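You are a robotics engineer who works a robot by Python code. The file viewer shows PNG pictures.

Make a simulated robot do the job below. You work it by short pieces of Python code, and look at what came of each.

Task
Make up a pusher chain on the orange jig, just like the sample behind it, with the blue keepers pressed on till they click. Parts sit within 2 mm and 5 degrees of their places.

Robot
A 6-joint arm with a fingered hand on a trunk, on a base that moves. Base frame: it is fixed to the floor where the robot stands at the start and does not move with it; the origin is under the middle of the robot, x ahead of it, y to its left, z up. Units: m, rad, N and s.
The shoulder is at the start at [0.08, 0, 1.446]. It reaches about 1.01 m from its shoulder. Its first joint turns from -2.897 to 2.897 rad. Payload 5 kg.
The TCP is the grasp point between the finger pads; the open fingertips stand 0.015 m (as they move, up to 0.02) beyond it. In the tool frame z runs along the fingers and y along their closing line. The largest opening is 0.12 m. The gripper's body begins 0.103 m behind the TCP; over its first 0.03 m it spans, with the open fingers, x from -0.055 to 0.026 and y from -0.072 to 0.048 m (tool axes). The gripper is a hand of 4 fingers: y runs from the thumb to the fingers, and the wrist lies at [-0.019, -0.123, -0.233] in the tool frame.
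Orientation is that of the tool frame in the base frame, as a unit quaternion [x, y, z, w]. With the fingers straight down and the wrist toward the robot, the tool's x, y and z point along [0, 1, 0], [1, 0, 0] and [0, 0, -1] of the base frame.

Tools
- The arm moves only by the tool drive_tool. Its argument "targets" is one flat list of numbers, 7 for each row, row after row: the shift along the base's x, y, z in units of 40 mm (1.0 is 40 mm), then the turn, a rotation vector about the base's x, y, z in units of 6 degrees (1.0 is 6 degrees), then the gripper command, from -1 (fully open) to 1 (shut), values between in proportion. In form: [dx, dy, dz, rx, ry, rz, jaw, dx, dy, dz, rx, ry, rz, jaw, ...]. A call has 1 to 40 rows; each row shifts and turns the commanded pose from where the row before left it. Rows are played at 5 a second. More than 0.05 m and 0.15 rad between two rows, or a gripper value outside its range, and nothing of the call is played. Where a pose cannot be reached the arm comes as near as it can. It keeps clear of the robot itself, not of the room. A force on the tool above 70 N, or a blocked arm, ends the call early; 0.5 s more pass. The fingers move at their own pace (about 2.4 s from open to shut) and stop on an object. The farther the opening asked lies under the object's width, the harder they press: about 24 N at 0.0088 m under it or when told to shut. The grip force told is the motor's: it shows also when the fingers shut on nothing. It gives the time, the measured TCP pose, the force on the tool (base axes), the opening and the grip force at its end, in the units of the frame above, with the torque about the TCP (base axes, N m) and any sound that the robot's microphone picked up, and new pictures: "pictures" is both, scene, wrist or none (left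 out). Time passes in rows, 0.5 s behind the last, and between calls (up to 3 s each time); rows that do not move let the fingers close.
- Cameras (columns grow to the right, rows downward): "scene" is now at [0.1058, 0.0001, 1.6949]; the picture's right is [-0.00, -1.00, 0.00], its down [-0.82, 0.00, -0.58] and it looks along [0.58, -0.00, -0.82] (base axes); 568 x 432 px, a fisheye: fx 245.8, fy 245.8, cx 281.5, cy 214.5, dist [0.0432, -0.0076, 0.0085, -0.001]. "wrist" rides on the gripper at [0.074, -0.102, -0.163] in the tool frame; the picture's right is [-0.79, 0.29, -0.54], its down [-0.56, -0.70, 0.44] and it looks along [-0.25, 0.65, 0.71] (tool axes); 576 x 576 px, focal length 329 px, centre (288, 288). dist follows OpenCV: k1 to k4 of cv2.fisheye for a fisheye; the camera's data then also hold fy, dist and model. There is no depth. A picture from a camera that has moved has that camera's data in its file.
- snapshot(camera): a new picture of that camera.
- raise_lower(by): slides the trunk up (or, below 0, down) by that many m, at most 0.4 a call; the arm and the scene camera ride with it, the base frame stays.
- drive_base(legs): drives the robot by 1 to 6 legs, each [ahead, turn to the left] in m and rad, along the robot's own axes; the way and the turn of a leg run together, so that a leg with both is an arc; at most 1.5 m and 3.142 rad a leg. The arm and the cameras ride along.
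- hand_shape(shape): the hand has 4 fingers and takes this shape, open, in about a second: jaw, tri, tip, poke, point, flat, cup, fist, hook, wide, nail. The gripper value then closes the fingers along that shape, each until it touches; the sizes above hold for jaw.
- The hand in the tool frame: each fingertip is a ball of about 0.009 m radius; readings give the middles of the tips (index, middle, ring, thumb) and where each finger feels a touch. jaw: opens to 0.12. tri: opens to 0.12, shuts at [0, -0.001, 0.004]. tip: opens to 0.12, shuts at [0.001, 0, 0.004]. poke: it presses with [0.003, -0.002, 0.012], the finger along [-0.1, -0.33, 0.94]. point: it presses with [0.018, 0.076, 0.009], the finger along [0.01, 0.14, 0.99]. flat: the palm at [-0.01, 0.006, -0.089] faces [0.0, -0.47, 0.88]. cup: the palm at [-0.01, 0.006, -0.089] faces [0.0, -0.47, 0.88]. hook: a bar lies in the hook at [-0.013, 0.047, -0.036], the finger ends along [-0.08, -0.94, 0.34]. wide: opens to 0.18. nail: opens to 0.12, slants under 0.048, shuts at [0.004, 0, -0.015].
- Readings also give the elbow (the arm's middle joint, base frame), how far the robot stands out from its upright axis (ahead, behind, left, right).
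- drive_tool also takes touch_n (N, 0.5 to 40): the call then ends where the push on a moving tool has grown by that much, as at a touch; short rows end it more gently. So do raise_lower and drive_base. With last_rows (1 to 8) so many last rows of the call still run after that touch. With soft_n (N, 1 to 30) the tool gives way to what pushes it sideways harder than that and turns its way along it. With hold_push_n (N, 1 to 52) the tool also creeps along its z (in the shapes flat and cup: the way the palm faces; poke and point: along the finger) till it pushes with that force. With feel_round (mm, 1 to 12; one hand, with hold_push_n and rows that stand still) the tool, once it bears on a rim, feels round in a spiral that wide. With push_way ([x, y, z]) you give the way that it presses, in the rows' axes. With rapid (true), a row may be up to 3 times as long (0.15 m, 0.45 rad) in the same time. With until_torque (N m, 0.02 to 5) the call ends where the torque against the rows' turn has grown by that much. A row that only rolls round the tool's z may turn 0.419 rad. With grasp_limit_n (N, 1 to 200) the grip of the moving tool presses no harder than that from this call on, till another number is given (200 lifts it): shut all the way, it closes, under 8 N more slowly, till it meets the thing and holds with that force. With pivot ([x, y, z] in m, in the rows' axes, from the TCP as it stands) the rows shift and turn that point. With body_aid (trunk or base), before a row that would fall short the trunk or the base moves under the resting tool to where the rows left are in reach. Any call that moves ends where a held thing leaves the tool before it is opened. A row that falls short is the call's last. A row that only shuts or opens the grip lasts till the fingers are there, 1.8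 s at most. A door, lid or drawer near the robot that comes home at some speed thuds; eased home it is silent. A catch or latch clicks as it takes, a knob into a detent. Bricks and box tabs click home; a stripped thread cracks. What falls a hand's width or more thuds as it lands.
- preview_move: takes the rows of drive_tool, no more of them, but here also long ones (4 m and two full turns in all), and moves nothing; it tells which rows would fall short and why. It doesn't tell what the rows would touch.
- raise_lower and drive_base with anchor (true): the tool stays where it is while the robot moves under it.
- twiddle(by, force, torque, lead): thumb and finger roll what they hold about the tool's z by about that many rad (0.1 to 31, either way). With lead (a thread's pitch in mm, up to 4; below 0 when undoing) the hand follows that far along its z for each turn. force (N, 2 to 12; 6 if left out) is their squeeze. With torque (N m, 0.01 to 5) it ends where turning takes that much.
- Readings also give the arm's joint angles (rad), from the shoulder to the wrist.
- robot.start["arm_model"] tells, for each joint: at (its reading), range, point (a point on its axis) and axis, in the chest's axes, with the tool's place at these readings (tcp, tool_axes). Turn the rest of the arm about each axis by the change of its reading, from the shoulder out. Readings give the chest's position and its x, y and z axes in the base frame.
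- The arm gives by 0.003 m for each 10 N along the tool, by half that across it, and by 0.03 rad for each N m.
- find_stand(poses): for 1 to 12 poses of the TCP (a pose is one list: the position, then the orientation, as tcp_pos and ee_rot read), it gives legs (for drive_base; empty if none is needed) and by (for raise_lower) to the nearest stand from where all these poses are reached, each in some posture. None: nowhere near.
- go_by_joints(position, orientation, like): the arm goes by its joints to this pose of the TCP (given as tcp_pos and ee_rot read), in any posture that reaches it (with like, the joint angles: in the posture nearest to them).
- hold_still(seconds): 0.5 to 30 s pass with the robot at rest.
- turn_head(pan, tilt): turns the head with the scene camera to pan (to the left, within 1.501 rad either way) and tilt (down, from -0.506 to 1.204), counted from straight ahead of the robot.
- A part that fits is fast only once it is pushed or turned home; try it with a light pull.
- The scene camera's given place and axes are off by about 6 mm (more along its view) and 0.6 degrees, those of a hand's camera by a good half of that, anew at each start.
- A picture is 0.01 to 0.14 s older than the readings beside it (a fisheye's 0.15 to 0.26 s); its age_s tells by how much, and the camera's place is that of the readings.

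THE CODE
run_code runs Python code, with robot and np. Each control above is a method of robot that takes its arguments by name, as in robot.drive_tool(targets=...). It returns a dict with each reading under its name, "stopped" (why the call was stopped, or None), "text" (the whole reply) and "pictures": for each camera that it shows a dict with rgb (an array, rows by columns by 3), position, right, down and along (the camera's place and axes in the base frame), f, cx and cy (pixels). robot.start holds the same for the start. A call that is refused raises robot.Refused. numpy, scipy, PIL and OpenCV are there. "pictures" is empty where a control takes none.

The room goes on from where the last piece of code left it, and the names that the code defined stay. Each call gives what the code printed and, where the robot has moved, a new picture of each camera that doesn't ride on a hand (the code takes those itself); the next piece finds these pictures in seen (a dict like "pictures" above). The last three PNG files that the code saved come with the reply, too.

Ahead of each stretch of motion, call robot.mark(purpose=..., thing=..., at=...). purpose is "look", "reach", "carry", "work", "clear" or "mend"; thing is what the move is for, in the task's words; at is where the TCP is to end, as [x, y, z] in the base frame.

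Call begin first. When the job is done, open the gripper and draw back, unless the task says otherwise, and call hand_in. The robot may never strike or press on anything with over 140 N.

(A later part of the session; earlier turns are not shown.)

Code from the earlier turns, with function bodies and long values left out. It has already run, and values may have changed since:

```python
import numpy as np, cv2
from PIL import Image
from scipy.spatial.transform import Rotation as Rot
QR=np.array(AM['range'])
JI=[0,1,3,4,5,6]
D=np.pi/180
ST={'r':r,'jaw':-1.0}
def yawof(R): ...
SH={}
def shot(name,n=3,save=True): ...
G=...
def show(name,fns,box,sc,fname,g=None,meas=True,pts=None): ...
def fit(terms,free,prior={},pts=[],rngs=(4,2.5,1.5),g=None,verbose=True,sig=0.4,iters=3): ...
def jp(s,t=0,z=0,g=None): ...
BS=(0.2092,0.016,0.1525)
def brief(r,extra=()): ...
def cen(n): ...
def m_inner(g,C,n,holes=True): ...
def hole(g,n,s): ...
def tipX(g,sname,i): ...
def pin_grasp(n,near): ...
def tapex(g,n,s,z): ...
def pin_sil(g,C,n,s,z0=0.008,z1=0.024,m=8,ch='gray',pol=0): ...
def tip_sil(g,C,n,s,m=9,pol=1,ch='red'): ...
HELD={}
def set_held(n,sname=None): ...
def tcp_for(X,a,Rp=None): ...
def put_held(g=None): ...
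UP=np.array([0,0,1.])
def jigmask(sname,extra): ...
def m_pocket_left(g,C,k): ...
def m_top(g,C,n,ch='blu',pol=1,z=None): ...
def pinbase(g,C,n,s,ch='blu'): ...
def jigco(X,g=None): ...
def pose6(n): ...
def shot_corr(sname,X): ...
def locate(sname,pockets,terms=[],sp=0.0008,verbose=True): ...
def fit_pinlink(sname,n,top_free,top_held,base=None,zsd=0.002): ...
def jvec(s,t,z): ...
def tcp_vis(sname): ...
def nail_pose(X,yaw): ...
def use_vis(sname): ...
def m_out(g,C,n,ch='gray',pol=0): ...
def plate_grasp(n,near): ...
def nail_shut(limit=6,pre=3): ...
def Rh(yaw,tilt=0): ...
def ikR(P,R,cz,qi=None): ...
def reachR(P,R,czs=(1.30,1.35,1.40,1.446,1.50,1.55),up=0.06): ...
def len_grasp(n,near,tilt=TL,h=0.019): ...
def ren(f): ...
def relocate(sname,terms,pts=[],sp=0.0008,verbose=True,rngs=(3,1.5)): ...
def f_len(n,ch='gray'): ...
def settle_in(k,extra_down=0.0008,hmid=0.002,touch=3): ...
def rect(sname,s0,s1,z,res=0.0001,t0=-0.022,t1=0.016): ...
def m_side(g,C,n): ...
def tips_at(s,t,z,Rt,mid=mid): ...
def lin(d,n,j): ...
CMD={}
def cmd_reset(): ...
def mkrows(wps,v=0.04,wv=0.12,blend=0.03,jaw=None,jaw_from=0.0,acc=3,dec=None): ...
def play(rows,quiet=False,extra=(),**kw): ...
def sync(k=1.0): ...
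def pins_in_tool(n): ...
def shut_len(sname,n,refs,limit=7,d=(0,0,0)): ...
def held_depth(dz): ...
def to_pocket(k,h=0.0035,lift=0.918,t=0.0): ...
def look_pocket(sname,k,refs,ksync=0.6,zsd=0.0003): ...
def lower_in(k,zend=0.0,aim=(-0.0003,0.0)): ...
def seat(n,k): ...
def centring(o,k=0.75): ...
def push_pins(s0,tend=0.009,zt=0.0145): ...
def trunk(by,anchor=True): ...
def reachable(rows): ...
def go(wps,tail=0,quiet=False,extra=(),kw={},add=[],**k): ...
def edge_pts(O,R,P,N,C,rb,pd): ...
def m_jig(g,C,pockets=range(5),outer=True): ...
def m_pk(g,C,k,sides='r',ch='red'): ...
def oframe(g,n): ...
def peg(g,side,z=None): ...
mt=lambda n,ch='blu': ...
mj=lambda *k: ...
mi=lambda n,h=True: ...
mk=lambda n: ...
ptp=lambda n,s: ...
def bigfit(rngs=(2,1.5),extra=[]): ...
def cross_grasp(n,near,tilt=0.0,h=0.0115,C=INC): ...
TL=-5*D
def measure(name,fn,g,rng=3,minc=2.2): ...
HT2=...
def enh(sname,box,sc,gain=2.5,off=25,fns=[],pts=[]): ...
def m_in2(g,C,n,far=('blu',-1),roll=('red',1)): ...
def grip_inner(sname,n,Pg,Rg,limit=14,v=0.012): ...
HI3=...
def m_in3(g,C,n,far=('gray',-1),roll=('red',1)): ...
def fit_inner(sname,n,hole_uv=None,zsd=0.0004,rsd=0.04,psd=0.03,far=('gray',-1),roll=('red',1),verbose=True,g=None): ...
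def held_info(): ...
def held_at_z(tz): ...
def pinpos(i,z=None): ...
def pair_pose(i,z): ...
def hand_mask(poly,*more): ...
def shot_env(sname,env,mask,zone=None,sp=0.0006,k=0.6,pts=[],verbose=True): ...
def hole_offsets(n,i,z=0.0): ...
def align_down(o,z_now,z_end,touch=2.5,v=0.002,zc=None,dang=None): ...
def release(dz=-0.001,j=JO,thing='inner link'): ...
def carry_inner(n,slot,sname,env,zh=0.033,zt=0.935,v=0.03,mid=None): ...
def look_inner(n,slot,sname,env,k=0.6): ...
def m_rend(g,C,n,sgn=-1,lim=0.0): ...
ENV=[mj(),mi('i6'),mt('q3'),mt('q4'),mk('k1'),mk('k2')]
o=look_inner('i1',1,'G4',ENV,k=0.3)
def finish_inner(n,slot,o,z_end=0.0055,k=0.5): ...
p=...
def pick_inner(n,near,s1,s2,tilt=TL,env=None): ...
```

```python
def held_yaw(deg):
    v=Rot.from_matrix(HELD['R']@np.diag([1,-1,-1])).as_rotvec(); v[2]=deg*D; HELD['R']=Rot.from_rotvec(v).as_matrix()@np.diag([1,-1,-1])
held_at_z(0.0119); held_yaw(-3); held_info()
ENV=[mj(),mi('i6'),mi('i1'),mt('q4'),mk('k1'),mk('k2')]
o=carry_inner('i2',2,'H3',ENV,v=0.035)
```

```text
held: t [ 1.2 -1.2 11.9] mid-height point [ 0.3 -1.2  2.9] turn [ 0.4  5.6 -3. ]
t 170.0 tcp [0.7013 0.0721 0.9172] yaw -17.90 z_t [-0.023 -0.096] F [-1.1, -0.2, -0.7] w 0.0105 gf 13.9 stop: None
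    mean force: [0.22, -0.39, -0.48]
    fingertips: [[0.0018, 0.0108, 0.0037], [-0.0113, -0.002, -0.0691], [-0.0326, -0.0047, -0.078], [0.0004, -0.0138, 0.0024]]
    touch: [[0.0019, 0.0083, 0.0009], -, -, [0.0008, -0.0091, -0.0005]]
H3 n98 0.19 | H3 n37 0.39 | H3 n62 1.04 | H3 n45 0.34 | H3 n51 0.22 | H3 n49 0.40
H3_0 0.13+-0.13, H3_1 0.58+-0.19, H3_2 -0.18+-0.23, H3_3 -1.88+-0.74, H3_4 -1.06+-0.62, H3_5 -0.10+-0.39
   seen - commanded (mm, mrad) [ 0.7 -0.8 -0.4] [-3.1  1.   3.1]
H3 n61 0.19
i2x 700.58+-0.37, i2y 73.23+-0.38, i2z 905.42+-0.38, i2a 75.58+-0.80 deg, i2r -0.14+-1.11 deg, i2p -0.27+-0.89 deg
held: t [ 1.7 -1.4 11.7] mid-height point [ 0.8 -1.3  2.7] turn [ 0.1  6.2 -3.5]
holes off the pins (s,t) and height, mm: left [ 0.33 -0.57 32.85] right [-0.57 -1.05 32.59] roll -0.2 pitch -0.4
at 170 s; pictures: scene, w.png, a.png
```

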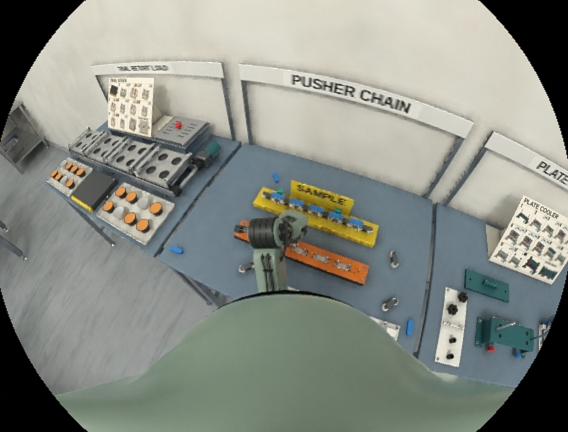

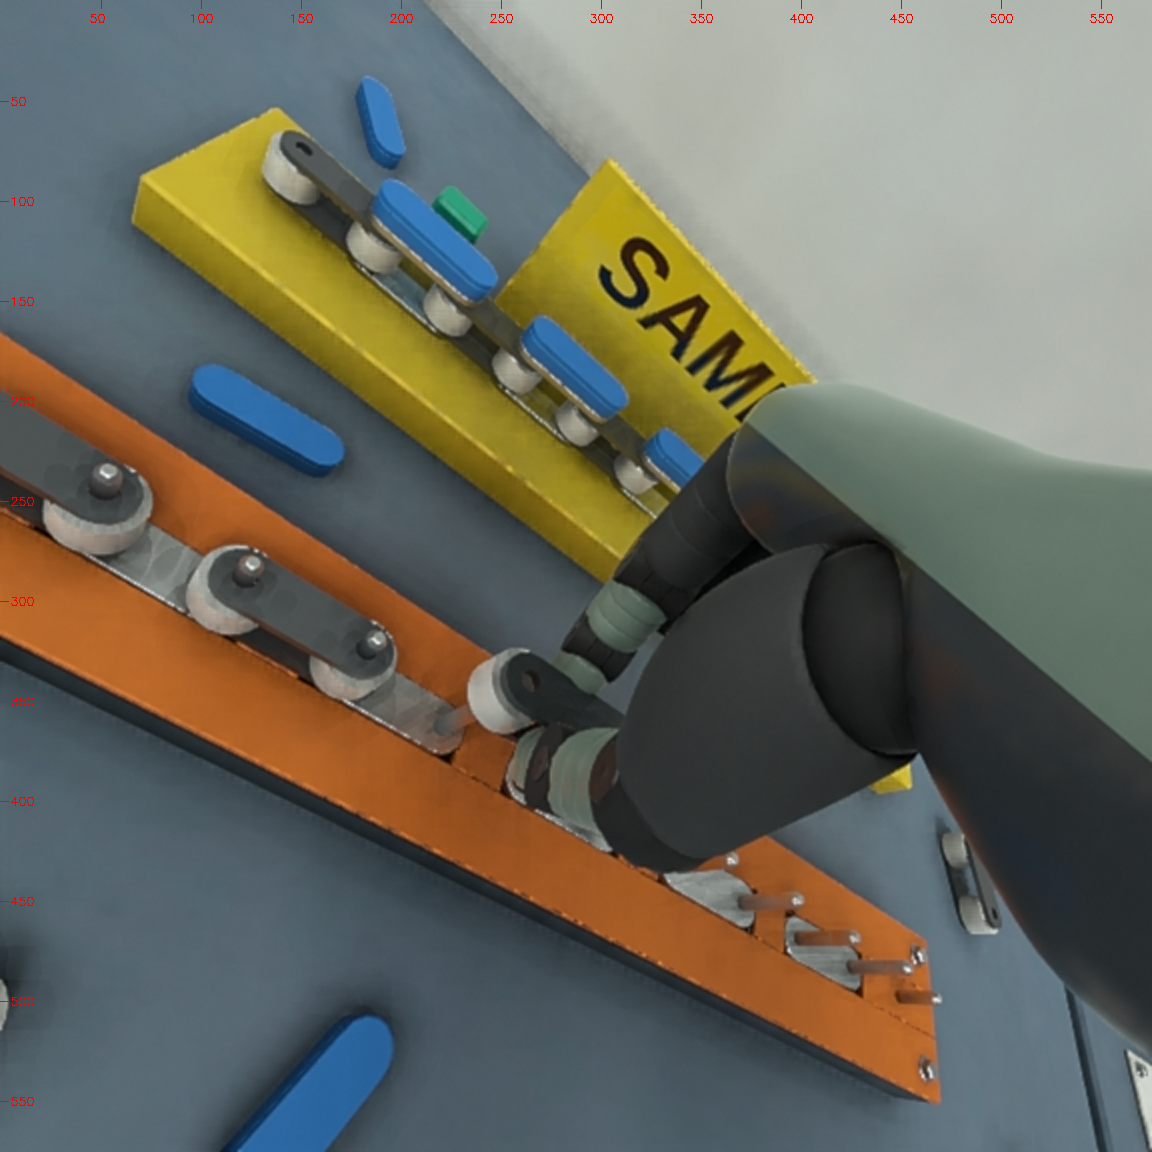

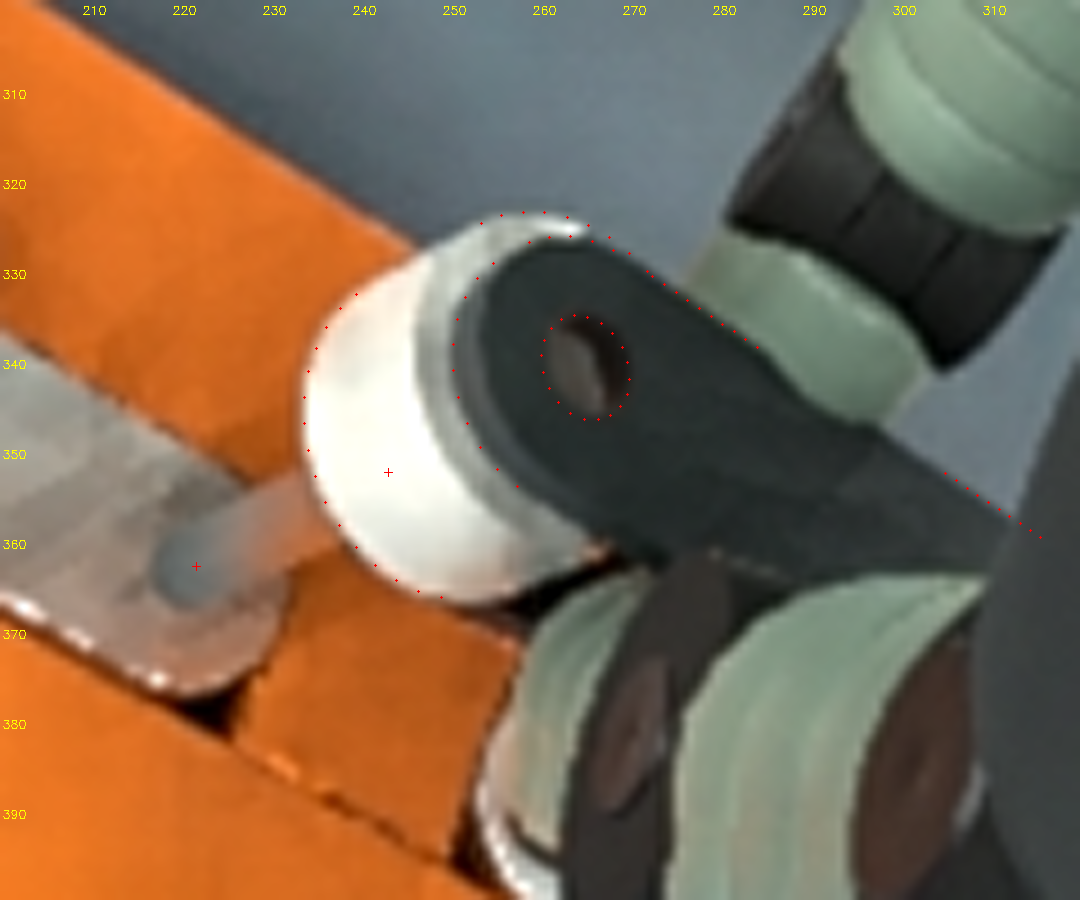

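```python
fit([('H3',mi('i1'))],['i1x','i1y','i1a','i1z'],{'i1z':(G['jz'],0.0005)},rngs=(2,1.5)); hole_offsets('i1',2)
r=align_down(o-[0,0.0002,0],0.0327,0.022,touch=3.0,v=0.0025,zc=0.031,dang=-0.3*D)
o=look_inner('i2',2,'H4',ENV,k=0.3)
```

```text
H3 n70 0.26
i1x 719.23+-0.18, i1y 146.57+-0.11, i1a 75.91+-0.26 deg, i1z 872.80+-0.37
holes off the pins (s,t) and height, mm: left [-0.98 -0.05  0.02] right [-0.27 -0.6   0.02] roll 0.0 pitch 0.0
t 171.5 tcp [0.7016 0.0726 0.9072] yaw -17.86 z_t [-0.024 -0.098] F [-0.6, 0.0, 0.1] w 0.0105 gf 14.3 stop: None
    fingertips: [[0.0018, 0.0108, 0.0037], [-0.0113, -0.002, -0.0691], [-0.0326, -0.0047, -0.078], [0.0007, -0.0138, 0.0034]]
    touch: [[0.0027, 0.0082, 0.0009], -, -, [0.0015, -0.0086, -0.0006]]
H4 n99 0.24 | H4 n34 0.21 | H4 n65 0.31 | H4 n43 0.28 | H4 n52 0.23 | H4 n52 0.36
H4_0 -0.52+-0.12, H4_1 0.26+-0.16, H4_2 -0.16+-0.22, H4_3 0.18+-0.68, H4_4 -0.82+-0.59, H4_5 -0.24+-0.38
   seen - commanded (mm, mrad) [0.5 0.1 0.5] [-1.3  0.8  7. ]
H4 n62 0.20
i2x 700.08+-0.36, i2y 73.88+-0.38, i2z 895.37+-0.38, i2a 75.20+-0.79 deg, i2r -0.35+-1.09 deg, i2p -0.32+-0.87 deg
held: t [ 1.8 -1.4 11.5] mid-height point [ 0.8 -1.4  2.6] turn [-0.1  6.1 -3. ]
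holes off the pins (s,t) and height, mm: left [ 0.77 -0.08 22.74] right [-0.14 -0.25 22.55] roll -0.4 pitch -0.3
at 172 s; pictures: scene, w.png, a.png
```

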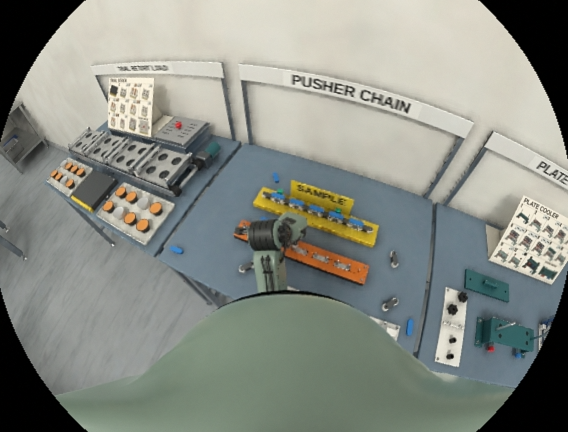

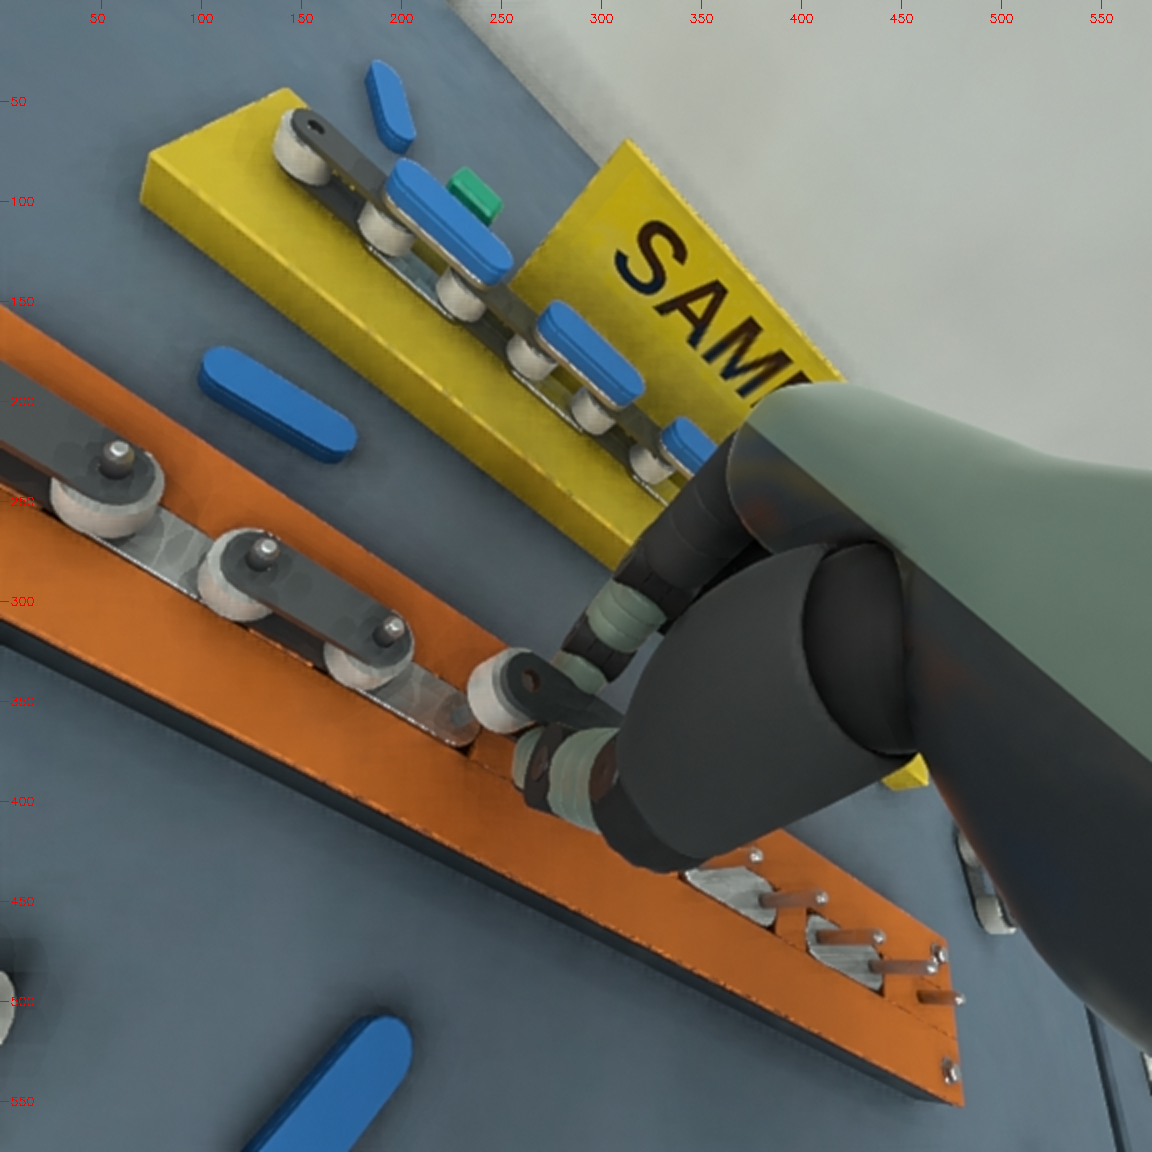

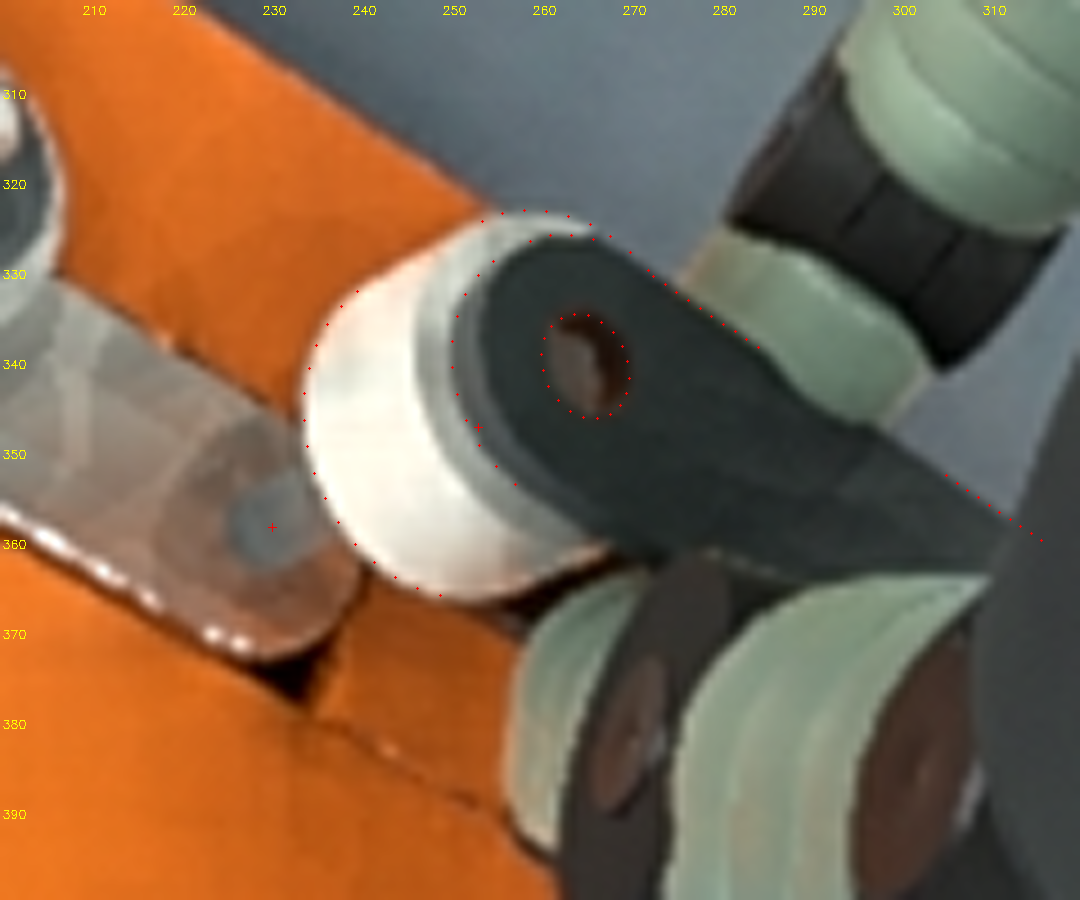

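```python
for n,y in (('i3',37),('i4',-86),('i5',35)):
    if n+'x' not in G: print(n,'none'); continue
    Pg,Rg=cross_grasp(n,y*D,TL); print(n,Pg,yawof(Rg)/D,reachR(Pg,Rg,czs=(1.375,1.435,1.495,1.55)))
if finish_inner('i2',2,o):
    r=trunk(0.06,anchor=False)
```

```text
i3 [0.611  0.2025 0.8663] 36.663719051805515  1.38: 0.10 1.44: 0.23 1.50: 0.38 1.55: 0.53
i4 [ 0.7008 -0.3052  0.8663] -86.34834442281537  1.38: 0.18 1.44: 0.32 1.50: 0.46 1.55: 0.59
i5 [ 0.536  -0.281   0.8663] 35.00000000000001  1.38:----- 1.44:----- 1.50: 0.11 1.55: 0.24
t 173.0 tcp [0.7011 0.0728 0.8911] yaw -17.91 z_t [-0.017 -0.096] F [-1.0, -0.4, -0.6] w 0.011 gf 14.1 stop: None
    touch: [[0.0022, 0.0076, 0.0009], -, -, [0.0011, -0.0088, 0.0]]
link height 0.006648357968224605
t 174.7 tcp [0.7016 0.0727 0.8913] yaw -17.93 z_t [-0.016 -0.095] F [0.2, 0.5, 0.8] w 0.0395 gf 0.1 stop: None
    mean force: [-0.43, 0.12, -0.17]
t 176.0 tcp [0.7016 0.0726 0.9504] yaw -17.85 z_t [-0.018 -0.095] F [0.5, -0.5, 0.9] w 0.0395 gf 0.0 stop: None
    joint angles: [-0.131, -0.087, 0.0, 2.243, -0.419, -1.62, 0.428]
    chest position: [0.2076, 0.0159, 1.4355]
at 176 s; pictures: scene
```

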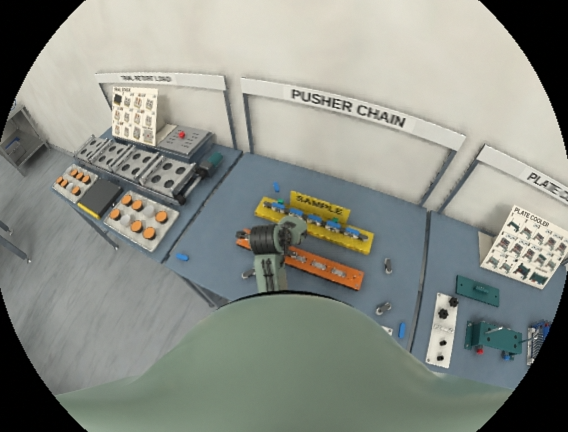

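```python
Pg,Rg=cross_grasp('i3',37*D,TL); P0=CMD['P'].copy()
robot.mark(purpose='reach',thing='inner link',at=[float(x) for x in Pg])
r=go([(Pg+0.06*UP+0.25*(P0-Pg)*[1,1,0],Rg),(Pg+0.032*UP,Rg)],v=0.035,wv=0.12,blend=0.02,dec=5,tail=2)
p=shot('I1'); p['mask']=HT2
```

```text
would fall short: row 12 (row 12: the arm would meet the robot's body; short by 0.006 m and 0.0 rad; the last pose is in reach with the trunk moved by -0.05 m; with body_aid the robot looks for a place from which the rows are in reach)
fingertips at the last pose, as now bent (base frame): [[0.633, 0.218, 0.894], [0.612, 0.195, 0.955], [0.621, 0.176, 0.966], [0.588, 0.187, 0.895]]
Traceback (most recent call last):
  File "code114", line 3, in <module>
    r=go([(Pg+0.06*UP+0.25*(P0-Pg)*[1,1,0],Rg),(Pg+0.032*UP,Rg)],v=0.035,wv=0.12,blend=0.02,dec=5,tail=2)
  File "code78", line 10, in go
    assert reachable(rows),'not in reach'
           ~~~~~~~~~^^^^^^
AssertionError: not in reach
at 176 s; pictures: scene
```

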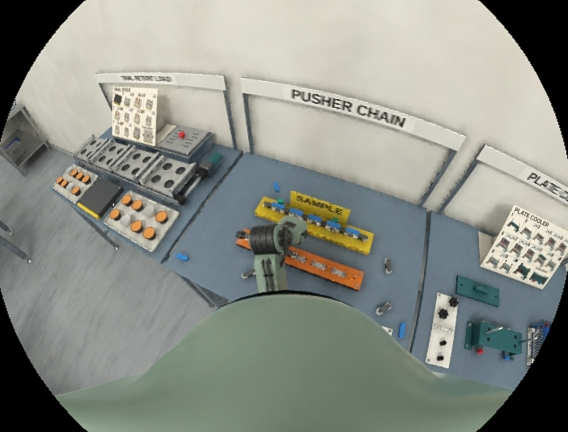

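```python
print(QR,JI)
Pg,Rg=cross_grasp('i3',37*D,TL)
for h in (0,0.032,0.06): print(ikR(Pg+h*UP,Rg,1.4355)[0].round(3), ikR(Pg+h*UP,Rg,1.385)[0].round(3))
def pl(P,R): return [float(x) for x in np.r_[P,R.as_quat()]]
RK={'o1':(0.525,0.008),'o2':(0.507,-0.06),'o3':(0.49,-0.125),'o4':(0.473,-0.19),'o5':(0.455,-0.26)}
ps=[pl(*cross_grasp(n,y*D,TL)) for n,y in (('i3',37),('i4',-86),('i5',35))]+[pl(np.r_[RK[n],0.875],Rh(-105*D)) for n in ('o1','o2','o4','o5')]+[pl(jp(s,0,0.02),Rh(-15*D)) for s in (0.15,-0.19)]
print(robot.find_stand(poses=ps))
```

```text
[[-2.8623  2.8623]
 [-1.1519  2.1642]
 [ 0.      0.    ]
 [ 0.0349  2.5656]
 [-2.8623  2.8623]
 [-2.0071  2.0071]
 [-3.002   3.002 ]] [0, 1, 3, 4, 5, 6]
[-0.275 -0.317  0.     2.188  0.063 -1.223 -0.243] [-0.275 -0.281  0.     2.314  0.06  -1.385 -0.233]
[-0.275 -0.297  0.     2.269  0.061 -1.324 -0.236] [-0.275 -0.244  0.     2.387  0.059 -1.494 -0.226]
[-0.275 -0.271  0.     2.336  0.059 -1.417 -0.231] [-0.275 -0.203  0.     2.446  0.059 -1.595 -0.22 ]
{'stopped': None, 'text': 'legs: [[-0.075, 0.0]]\nby: 0.1', 'legs': [[-0.075, 0.0]], 'by': 0.1, 'pictures': {}}
at 176 s; pictures: scene
```

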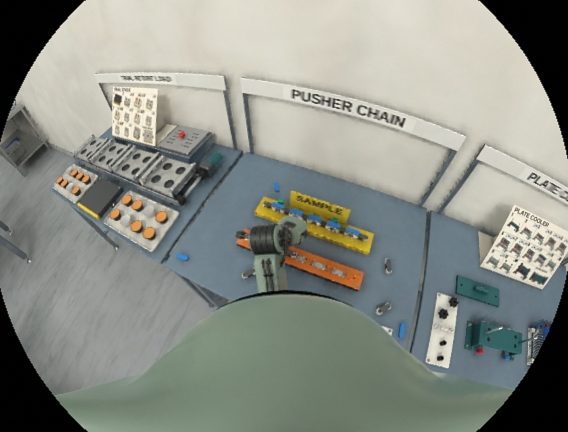

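```python
BS0=list(BS); print(BS0)
def table(poses,backs,czs):
    global BS
    keep=list(BS)
    for b in backs:
      for cz in czs:
        BS=[keep[0]-b*np.cos(keep[2]),keep[1]-b*np.sin(keep[2]),keep[2]]; out=[]
        for n,(P,R) in poses.items():
            q,e,ez=ikR(P,R,cz); q2,e2,_=ikR(np.array(P)+[0,0,0.06],R,cz,q)
            if max(e,e2)>1e-3: out.append('%s ----'%n); continue
            m=min(np.min((q2-QR[:,0])[JI]),np.min((QR[:,1]-q2)[JI]),np.min((q-QR[:,0])[JI]),np.min((QR[:,1]-q)[JI]),q[1]+0.27)
            out.append('%s %.2f'%(n,m))
        print('back %.2f cz %.2f:'%(b,cz),' '.join(out))
    BS=keep
poses={n:cross_grasp(n,y*D,TL) for n,y in (('i3',37),('i4',-86),('i5',35))}
poses.update({n:(np.r_[RK[n],0.875],Rh(-105*D)) for n in RK})
poses.update({n+'+':(np.r_[RK[n],0.875],Rh(75*D)) for n in ('o1','o3','o5')})
poses.update({'sL':(jp(0.152,0,0.02),Rh(-15*D)),'sR':(jp(-0.19,0,0.02),Rh(-15*D))})
poses.update({'k2':([0.805,0.171,0.86],Rh(-8*D)),'k3':([0.629,0.482,0.86],Rh(-8*D)),'k4':([0.601,0.105,0.86],Rh(49*D)),'k5':([0.461,-0.352,0.86],Rh(-96*D)),'k5+':([0.461,-0.352,0.86],Rh(84*D))})
table(poses,(0.08,0.12,0.16,0.2),(1.435,1.5))
```

```text
[0.2092, 0.016, 0.1525]
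back 0.08 cz 1.44: i3 0.15 i4 0.34 i5 0.10 o1 ---- o2 ---- o3 ---- o4 0.03 o5 0.10 o1+ ---- o3+ ---- o5+ ---- sL 0.43 sR 0.21 k2 0.57 k3 0.43 k4 0.15 k5 0.20 k5+ ----
back 0.08 cz 1.50: i3 0.13 i4 0.48 i5 0.24 o1 ---- o2 ---- o3 0.05 o4 0.05 o5 0.07 o1+ 0.08 o3+ ---- o5+ ---- sL 0.41 sR 0.18 k2 0.56 k3 0.58 k4 0.14 k5 0.18 k5+ ----
back 0.12 cz 1.44: i3 0.25 i4 0.36 i5 0.16 o1 ---- o2 ---- o3 ---- o4 0.00 o5 0.12 o1+ ---- o3+ ---- o5+ ---- sL 0.47 sR 0.29 k2 0.67 k3 0.50 k4 0.25 k5 0.26 k5+ ----
back 0.12 cz 1.50: i3 0.23 i4 0.51 i5 0.30 o1 ---- o2 ---- o3 0.03 o4 0.14 o5 0.15 o1+ 0.12 o3+ ---- o5+ ---- sL 0.50 sR 0.26 k2 0.68 k3 0.65 k4 0.23 k5 0.25 k5+ ----
back 0.16 cz 1.44: i3 0.34 i4 0.40 i5 0.22 o1 ---- o2 ---- o3 ---- o4 ---- o5 0.09 o1+ 0.01 o3+ ---- o5+ ---- sL 0.52 sR 0.37 k2 0.76 k3 0.58 k4 0.34 k5 0.33 k5+ ----
back 0.16 cz 1.50: i3 0.32 i4 0.55 i5 0.36 o1 ---- o2 ---- o3 0.02 o4 0.13 o5 0.23 o1+ 0.15 o3+ ---- o5+ ---- sL 0.61 sR 0.35 k2 0.81 k3 0.65 k4 0.33 k5 0.31 k5+ ----
back 0.20 cz 1.44: i3 0.43 i4 0.45 i5 0.27 o1 ---- o2 ---- o3 ---- o4 ---- o5 0.08 o1+ 0.05 o3+ ---- o5+ ---- sL 0.58 sR 0.46 k2 0.85 k3 0.66 k4 0.44 k5 0.32 k5+ ----
back 0.20 cz 1.50: i3 0.42 i4 0.41 i5 0.42 o1 ---- o2 ---- o3 0.03 o4 0.12 o5 0.23 o1+ 0.20 o3+ 0.03 o5+ ---- sL 0.72 sR 0.43 k2 0.56 k3 ---- k4 0.43 k5 0.39 k5+ ----
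at 176 s; pictures: none, as the robot has not moved
```

```python
import time
def margin(P,R,cz,up=0.06):
    q,e,ez=ikR(P,R,cz); q2,e2,_=ikR(np.array(P)+[0,0,up],R,cz,q)
    if max(e,e2)>1e-3: return -1
    return min(np.min((q2-QR[:,0])[JI]),np.min((QR[:,1]-q2)[JI]),np.min((q-QR[:,0])[JI]),np.min((QR[:,1]-q)[JI]),q[1]+0.27)
def arcend(legs,B=None):
    x,y,h=BS0 if B is None else B
    for d,a in legs:
        c=d*(np.sinc(a/2/np.pi)); x+=c*np.cos(h+a/2); y+=c*np.sin(h+a/2); h+=a
    return [x,y,h]
P2={'i3':[cross_grasp('i3',37*D,TL)],'i4':[cross_grasp('i4',-86*D,TL)],'i5':[cross_grasp('i5',35*D,TL)]}
for n in RK: P2[n]=[(np.r_[RK[n],0.865],Rh(-105*D))]+([(np.r_[RK[n],0.865],Rh(75*D))] if n=='o1' else [])
P2.update({'sL':[(jp(0.152,0,0.02),Rh(-15*D))],'sR':[(jp(-0.19,0,0.02),Rh(-15*D))],'k2':[([0.805,0.171,0.86],Rh(-8*D))],'k3':[([0.629,0.482,0.86],Rh(-8*D))],'k4':[([0.601,0.105,0.86],Rh(49*D))],'k5':[([0.461,-0.352,0.86],Rh(-96*D))]})
def ev(B,cz):
    global BS
    BS=list(B); o={n:max(margin(P,R,cz) for P,R in L) for n,L in P2.items()}; BS=list(BS0); return o
t0=time.time()
for B in ([0.09,0.0,0.15],[0.09,0.08,0.15],[0.09,0.16,0.15],[0.09,0.16,-0.3],[0.14,0.16,-0.3],[0.14,0.22,-0.3],[0.09,0.0,0.9],[0.14,0.0,1.2]):
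    for cz in (1.5,1.555):
        o=ev(B,cz); print(B,cz,' '.join('%s %.2f'%kv for kv in o.items()))
print(time.time()-t0)
```

```text
[0.09, 0.0, 0.15] 1.5 i3 0.23 i4 0.51 i5 0.30 o1 0.14 o2 -1.00 o3 0.06 o4 0.14 o5 0.15 sL 0.50 sR 0.26 k2 0.68 k3 0.65 k4 0.23 k5 0.25
[0.09, 0.0, 0.15] 1.555 i3 0.23 i4 0.65 i5 0.43 o1 0.24 o2 0.07 o3 0.16 o4 0.15 o5 0.16 sL 0.51 sR 0.26 k2 0.72 k3 0.54 k4 0.24 k5 0.26
[0.09, 0.08, 0.15] 1.5 i3 0.18 i4 0.64 i5 0.30 o1 0.03 o2 0.08 o3 0.19 o4 0.21 o5 0.26 sL 0.44 sR 0.36 k2 0.62 k3 0.61 k4 0.26 k5 0.39
[0.09, 0.08, 0.15] 1.555 i3 0.19 i4 0.39 i5 0.43 o1 0.16 o2 0.21 o3 0.19 o4 0.21 o5 0.27 sL 0.44 sR 0.36 k2 0.66 k3 0.65 k4 0.27 k5 0.40
[0.09, 0.16, 0.15] 1.5 i3 0.18 i4 0.33 i5 0.36 o1 0.10 o2 0.21 o3 0.26 o4 0.31 o5 0.39 sL 0.41 sR 0.48 k2 0.61 k3 0.46 k4 0.33 k5 0.55
[0.09, 0.16, 0.15] 1.555 i3 0.19 i4 -1.00 i5 0.48 o1 0.23 o2 0.25 o3 0.27 o4 0.32 o5 0.40 sL 0.41 sR 0.48 k2 0.64 k3 0.48 k4 0.34 k5 0.58
[0.09, 0.16, -0.3] 1.5 i3 0.18 i4 0.59 i5 0.33 o1 0.04 o2 0.16 o3 0.23 o4 0.26 o5 0.33 sL 0.43 sR 0.42 k2 0.62 k3 0.53 k4 0.30 k5 0.48
[0.09, 0.16, -0.3] 1.555 i3 0.19 i4 -1.00 i5 0.46 o1 0.17 o2 0.23 o3 0.24 o4 0.27 o5 0.34 sL 0.43 sR 0.43 k2 0.65 k3 0.55 k4 0.31 k5 0.50
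[0.14, 0.16, -0.3] 1.5 i3 0.06 i4 0.66 i5 0.25 o1 0.04 o2 0.10 o3 0.12 o4 0.16 o5 0.25 sL 0.30 sR 0.33 k2 0.48 k3 0.44 k4 0.19 k5 0.40
[0.14, 0.16, -0.3] 1.555 i3 0.07 i4 0.62 i5 0.38 o1 0.13 o2 0.11 o3 0.12 o4 0.17 o5 0.25 sL 0.30 sR 0.33 k2 0.50 k3 0.46 k4 0.20 k5 0.42
[0.14, 0.22, -0.3] 1.5 i3 0.08 i4 0.66 i5 0.31 o1 0.14 o2 0.15 o3 0.19 o4 0.26 o5 0.36 sL 0.29 sR 0.43 k2 0.48 k3 0.33 k4 0.25 k5 0.54
[0.14, 0.22, -0.3] 1.555 i3 0.09 i4 -1.00 i5 0.44 o1 0.15 o2 0.16 o3 0.20 o4 0.27 o5 0.37 sL 0.29 sR 0.44 k2 0.50 k3 0.34 k4 0.27 k5 0.56
[0.09, 0.0, 0.9] 1.5 i3 0.26 i4 0.63 i5 0.34 o1 0.10 o2 0.04 o3 0.14 o4 0.24 o5 0.28 sL 0.53 sR 0.38 k2 0.73 k3 0.67 k4 0.32 k5 0.39
[0.09, 0.0, 0.9] 1.555 i3 0.27 i4 -1.00 i5 0.47 o1 0.22 o2 0.16 o3 0.25 o4 0.25 o5 0.29 sL 0.54 sR 0.38 k2 0.76 k3 0.74 k4 0.33 k5 0.40
[0.14, 0.0, 1.2] 1.5 i3 0.19 i4 0.61 i5 0.30 o1 0.05 o2 0.05 o3 0.17 o4 0.19 o5 0.23 sL 0.45 sR 0.33 k2 0.63 k3 0.62 k4 0.25 k5 0.36
[0.14, 0.0, 1.2] 1.555 i3 0.20 i4 0.51 i5 0.43 o1 0.18 o2 0.18 o3 0.18 o4 0.20 o5 0.24 sL 0.45 sR 0.33 k2 0.67 k3 0.69 k4 0.26 k5 0.37
1.4671905040740967
at 176 s; pictures: none, as the robot has not moved
```

```python
Pg,Rg=cross_grasp('i3',37*D,TL)
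robot.mark(purpose='reach',thing='inner link',at=[float(x) for x in Pg])
r=robot.drive_base(legs=[[-0.14,0.0]]); ST['r']=r; brief(r,('robot x','chest')); cmd_reset()
def set_bs(r):
    global BS,BS0
    c=r['chest position']; ax=r['chest axes']; BS=[c[0]+0.0015,c[1],float(np.arctan2(ax[0][1],ax[0][0]))]; BS0=list(BS); print(BS)
set_bs(r)
P0=CMD['P'].copy()
r=go([(Pg+0.06*UP+0.25*(P0-Pg)*[1,1,0],Rg),(Pg+0.032*UP,Rg)],v=0.035,wv=0.12,blend=0.02,dec=5,tail=2)
p=shot('I1'); p['mask']=HT2
```

```text
t 177.8 tcp [0.5614 0.0512 0.9508] yaw -17.97 z_t [-0.014 -0.094] F [-0.3, -0.4, 0.2] w 0.0395 gf 0.2 stop: None
    robot x, y, heading: [0.0697, -0.0048, 0.151]
    chest position: [0.0648, -0.0059, 1.4353]
    chest axes: [[0.9883, 0.1524, 0.0013], [-0.1524, 0.9883, 0.0], [-0.0013, -0.0002, 1.0]]
[0.0663, -0.0059, 0.1529990664575982]
t 180.9 tcp [0.6115 0.2024 0.8979] yaw 36.59 z_t [ 0.055 -0.076] F [0.5, -0.2, 0.1] w 0.0395 gf 0.0 stop: None
    mean force: [0.11, -0.09, -0.35]
at 181 s; pictures: scene, w.png
```

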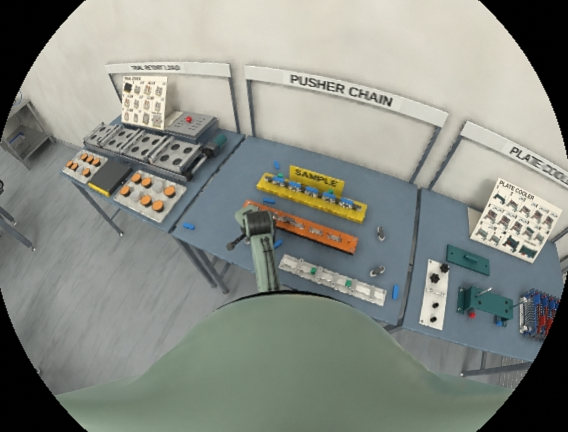

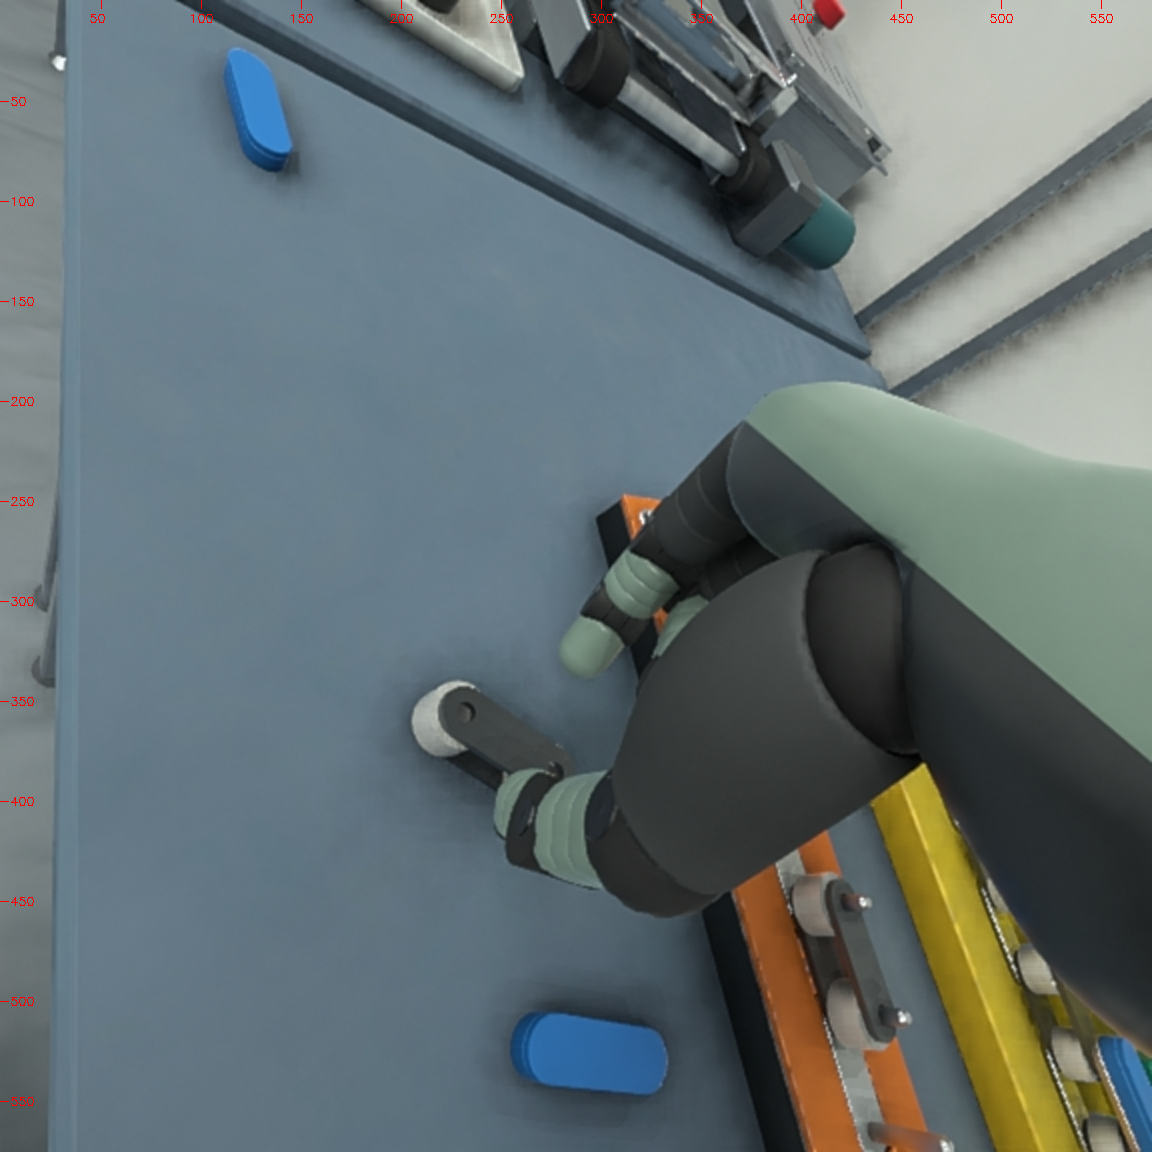

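```python
shot_env('I1',[mj(),mk('k4'),mk('k3'),mi('i3')],HT2,sp=0.002,k=0)
fit([('I1',mi('i2'))],['i2x','i2y','i2a','i2z'],{'i2z':(G['jz'],0.001)},rngs=(2,1.5)); hole_offsets('i2',4)
pick_inner('i3',37*D,'I1','I2')
```

```text
I1 n22 0.72 | I1 n52 0.38 | I1 n52 0.18 | I1 n41 0.20
I1_0 0.32+-0.25, I1_1 0.93+-0.26, I1_2 -0.04+-0.26, I1_3 -0.36+-0.68, I1_4 -0.02+-1.30, I1_5 1.41+-0.56
   seen - commanded (mm, mrad) [ 0.8  1.  -0.4] [-6.4 -3.4  0. ]
I1 n59 0.41
i2x 700.84+-0.88, i2y 72.92+-0.59, i2a 75.38+-0.56 deg, i2z 872.83+-0.70
holes off the pins (s,t) and height, mm: left [ 0.03 -1.02  0.05] right [-0.88 -1.33  0.05] roll 0.0 pitch 0.0
   seen - commanded (mm, mrad) [ 0.8  1.  -0.4] [-6.4 -3.4  0. ]
I1 n41 0.26
i3x 610.08+-0.20, i3y 202.51+-0.18, i3a 126.73+-0.71 deg
moved [ 0.0598 -0.0093  0.    ]
t 183.9 tcp [0.6114 0.2031 0.867 ] yaw 36.65 z_t [ 0.053 -0.067] F [1.0, 0.0, 1.6] w 0.0078 gf 14.3 stop: None
    fingertips: [[0.0028, 0.0112, 0.005], [-0.0113, -0.0041, -0.0621], [-0.0328, -0.0079, -0.0704], [0.0001, -0.0146, 0.0029]]
    touch: [[0.0029, 0.008, 0.003], -, -, [-0.0001, -0.0097, 0.0006]]
   seen - commanded (mm, mrad) [0.3 0.5 0.7] [ 3.3 -1.4 -1.3]
I2 n64 0.23
i3x 609.78+-0.61, i3y 202.71+-0.35, i3z 854.35+-0.81, i3a 133.78+-0.85 deg, i3r 1.14+-1.04 deg, i3p -0.52+-0.87 deg
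held: t [ 1.9 -1.9 12.1] mid-height point [ 1.1 -1.6  3.1] turn [ 1.2  5.4 -7.1]
at 184 s; pictures: scene, b.png
```

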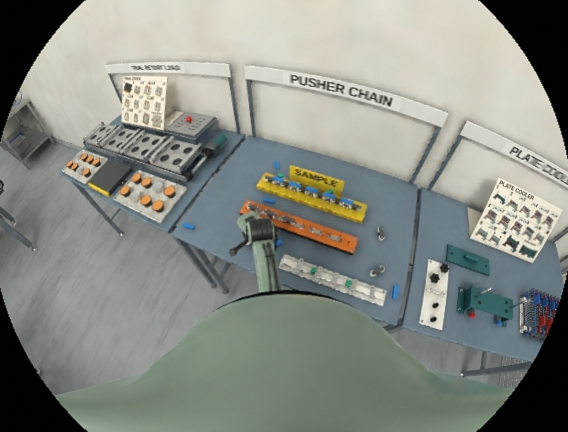

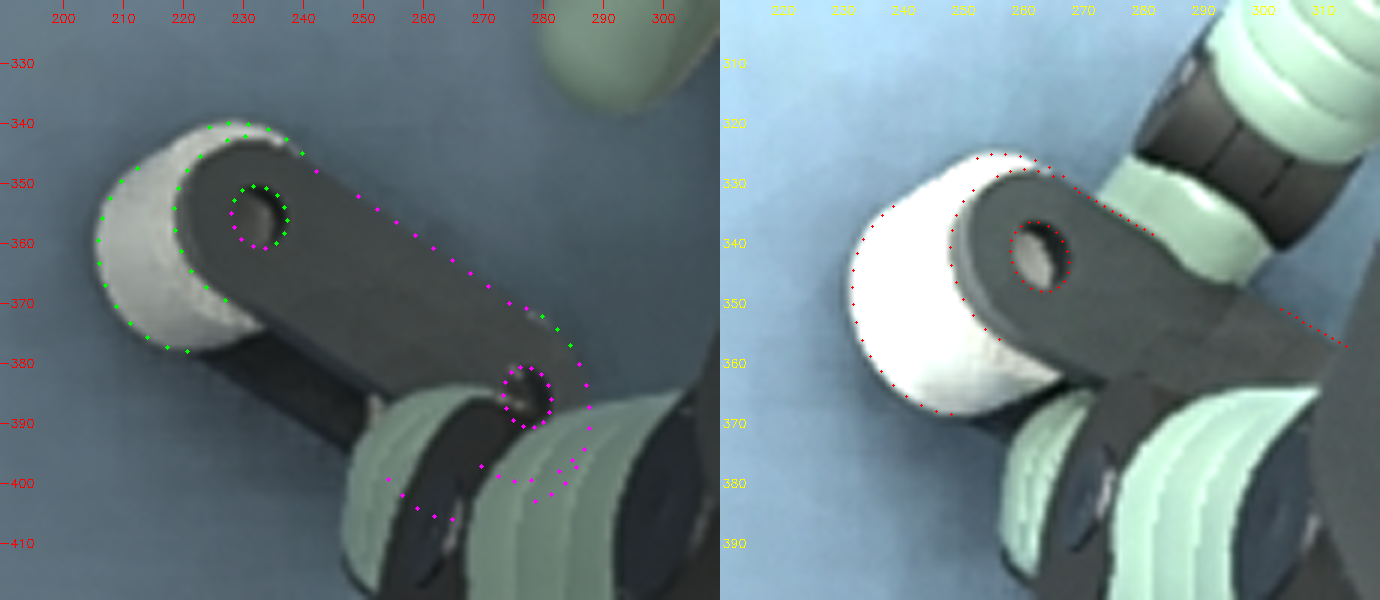

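```python
held_at_z(0.0119); held_yaw(-5); held_info()
ENV=[mj(),mi('i1'),mi('i2'),mk('k1'),mk('k2'),mk('k4'),mi('i4')]
o=carry_inner('i3',3,'I3',ENV,v=0.03)
```

```text
held: t [ 2.  -2.  11.9] mid-height point [ 1.1 -1.8  2.9] turn [ 1.2  5.4 -5. ]
t 187.6 tcp [ 0.6802 -0.0013  0.9162] yaw -18.47 z_t [-0.013 -0.098] F [-0.3, 0.2, 0.1] w 0.0074 gf 14.1 stop: None
    mean force: [0.05, -0.04, -0.63]
    fingertips: [[0.0028, 0.0112, 0.005], [-0.0105, -0.0026, -0.0689], [-0.0333, -0.0054, -0.0773], [0.0008, -0.0141, 0.0028]]
    touch: [[0.0026, 0.0077, 0.0004], -, -, [0.001, -0.0091, 0.0001]]
I3 n80 0.27 | I3 n36 0.36 | I3 n65 0.84 | I3 n9 0.11 | I3 n35 0.29 | I3 n23 0.42 | I3 n57 0.27
I3_0 0.21+-0.19, I3_1 -0.07+-0.12, I3_2 -0.28+-0.20, I3_3 -1.43+-0.50, I3_4 1.19+-0.91, I3_5 0.72+-0.39
   seen - commanded (mm, mrad) [-0.9 -0.3 -1.9] [-3.6  7.9 -1.1]
I3 n63 0.26
i3x 679.09+-0.36, i3y 0.35+-0.38, i3z 903.95+-0.39, i3a 75.35+-0.77 deg, i3r 0.34+-1.11 deg, i3p 0.01+-0.87 deg
held: t [ 2.6 -2.  11.8] mid-height point [ 1.7 -1.8  2.8] turn [ 1.2  5.8 -3.8]
holes off the pins (s,t) and height, mm: left [-0.38  0.38 31.22] right [ 0.56  1.22 31.17] roll 0.3 pitch -0.1
at 188 s; pictures: scene, w.png, a.png
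```

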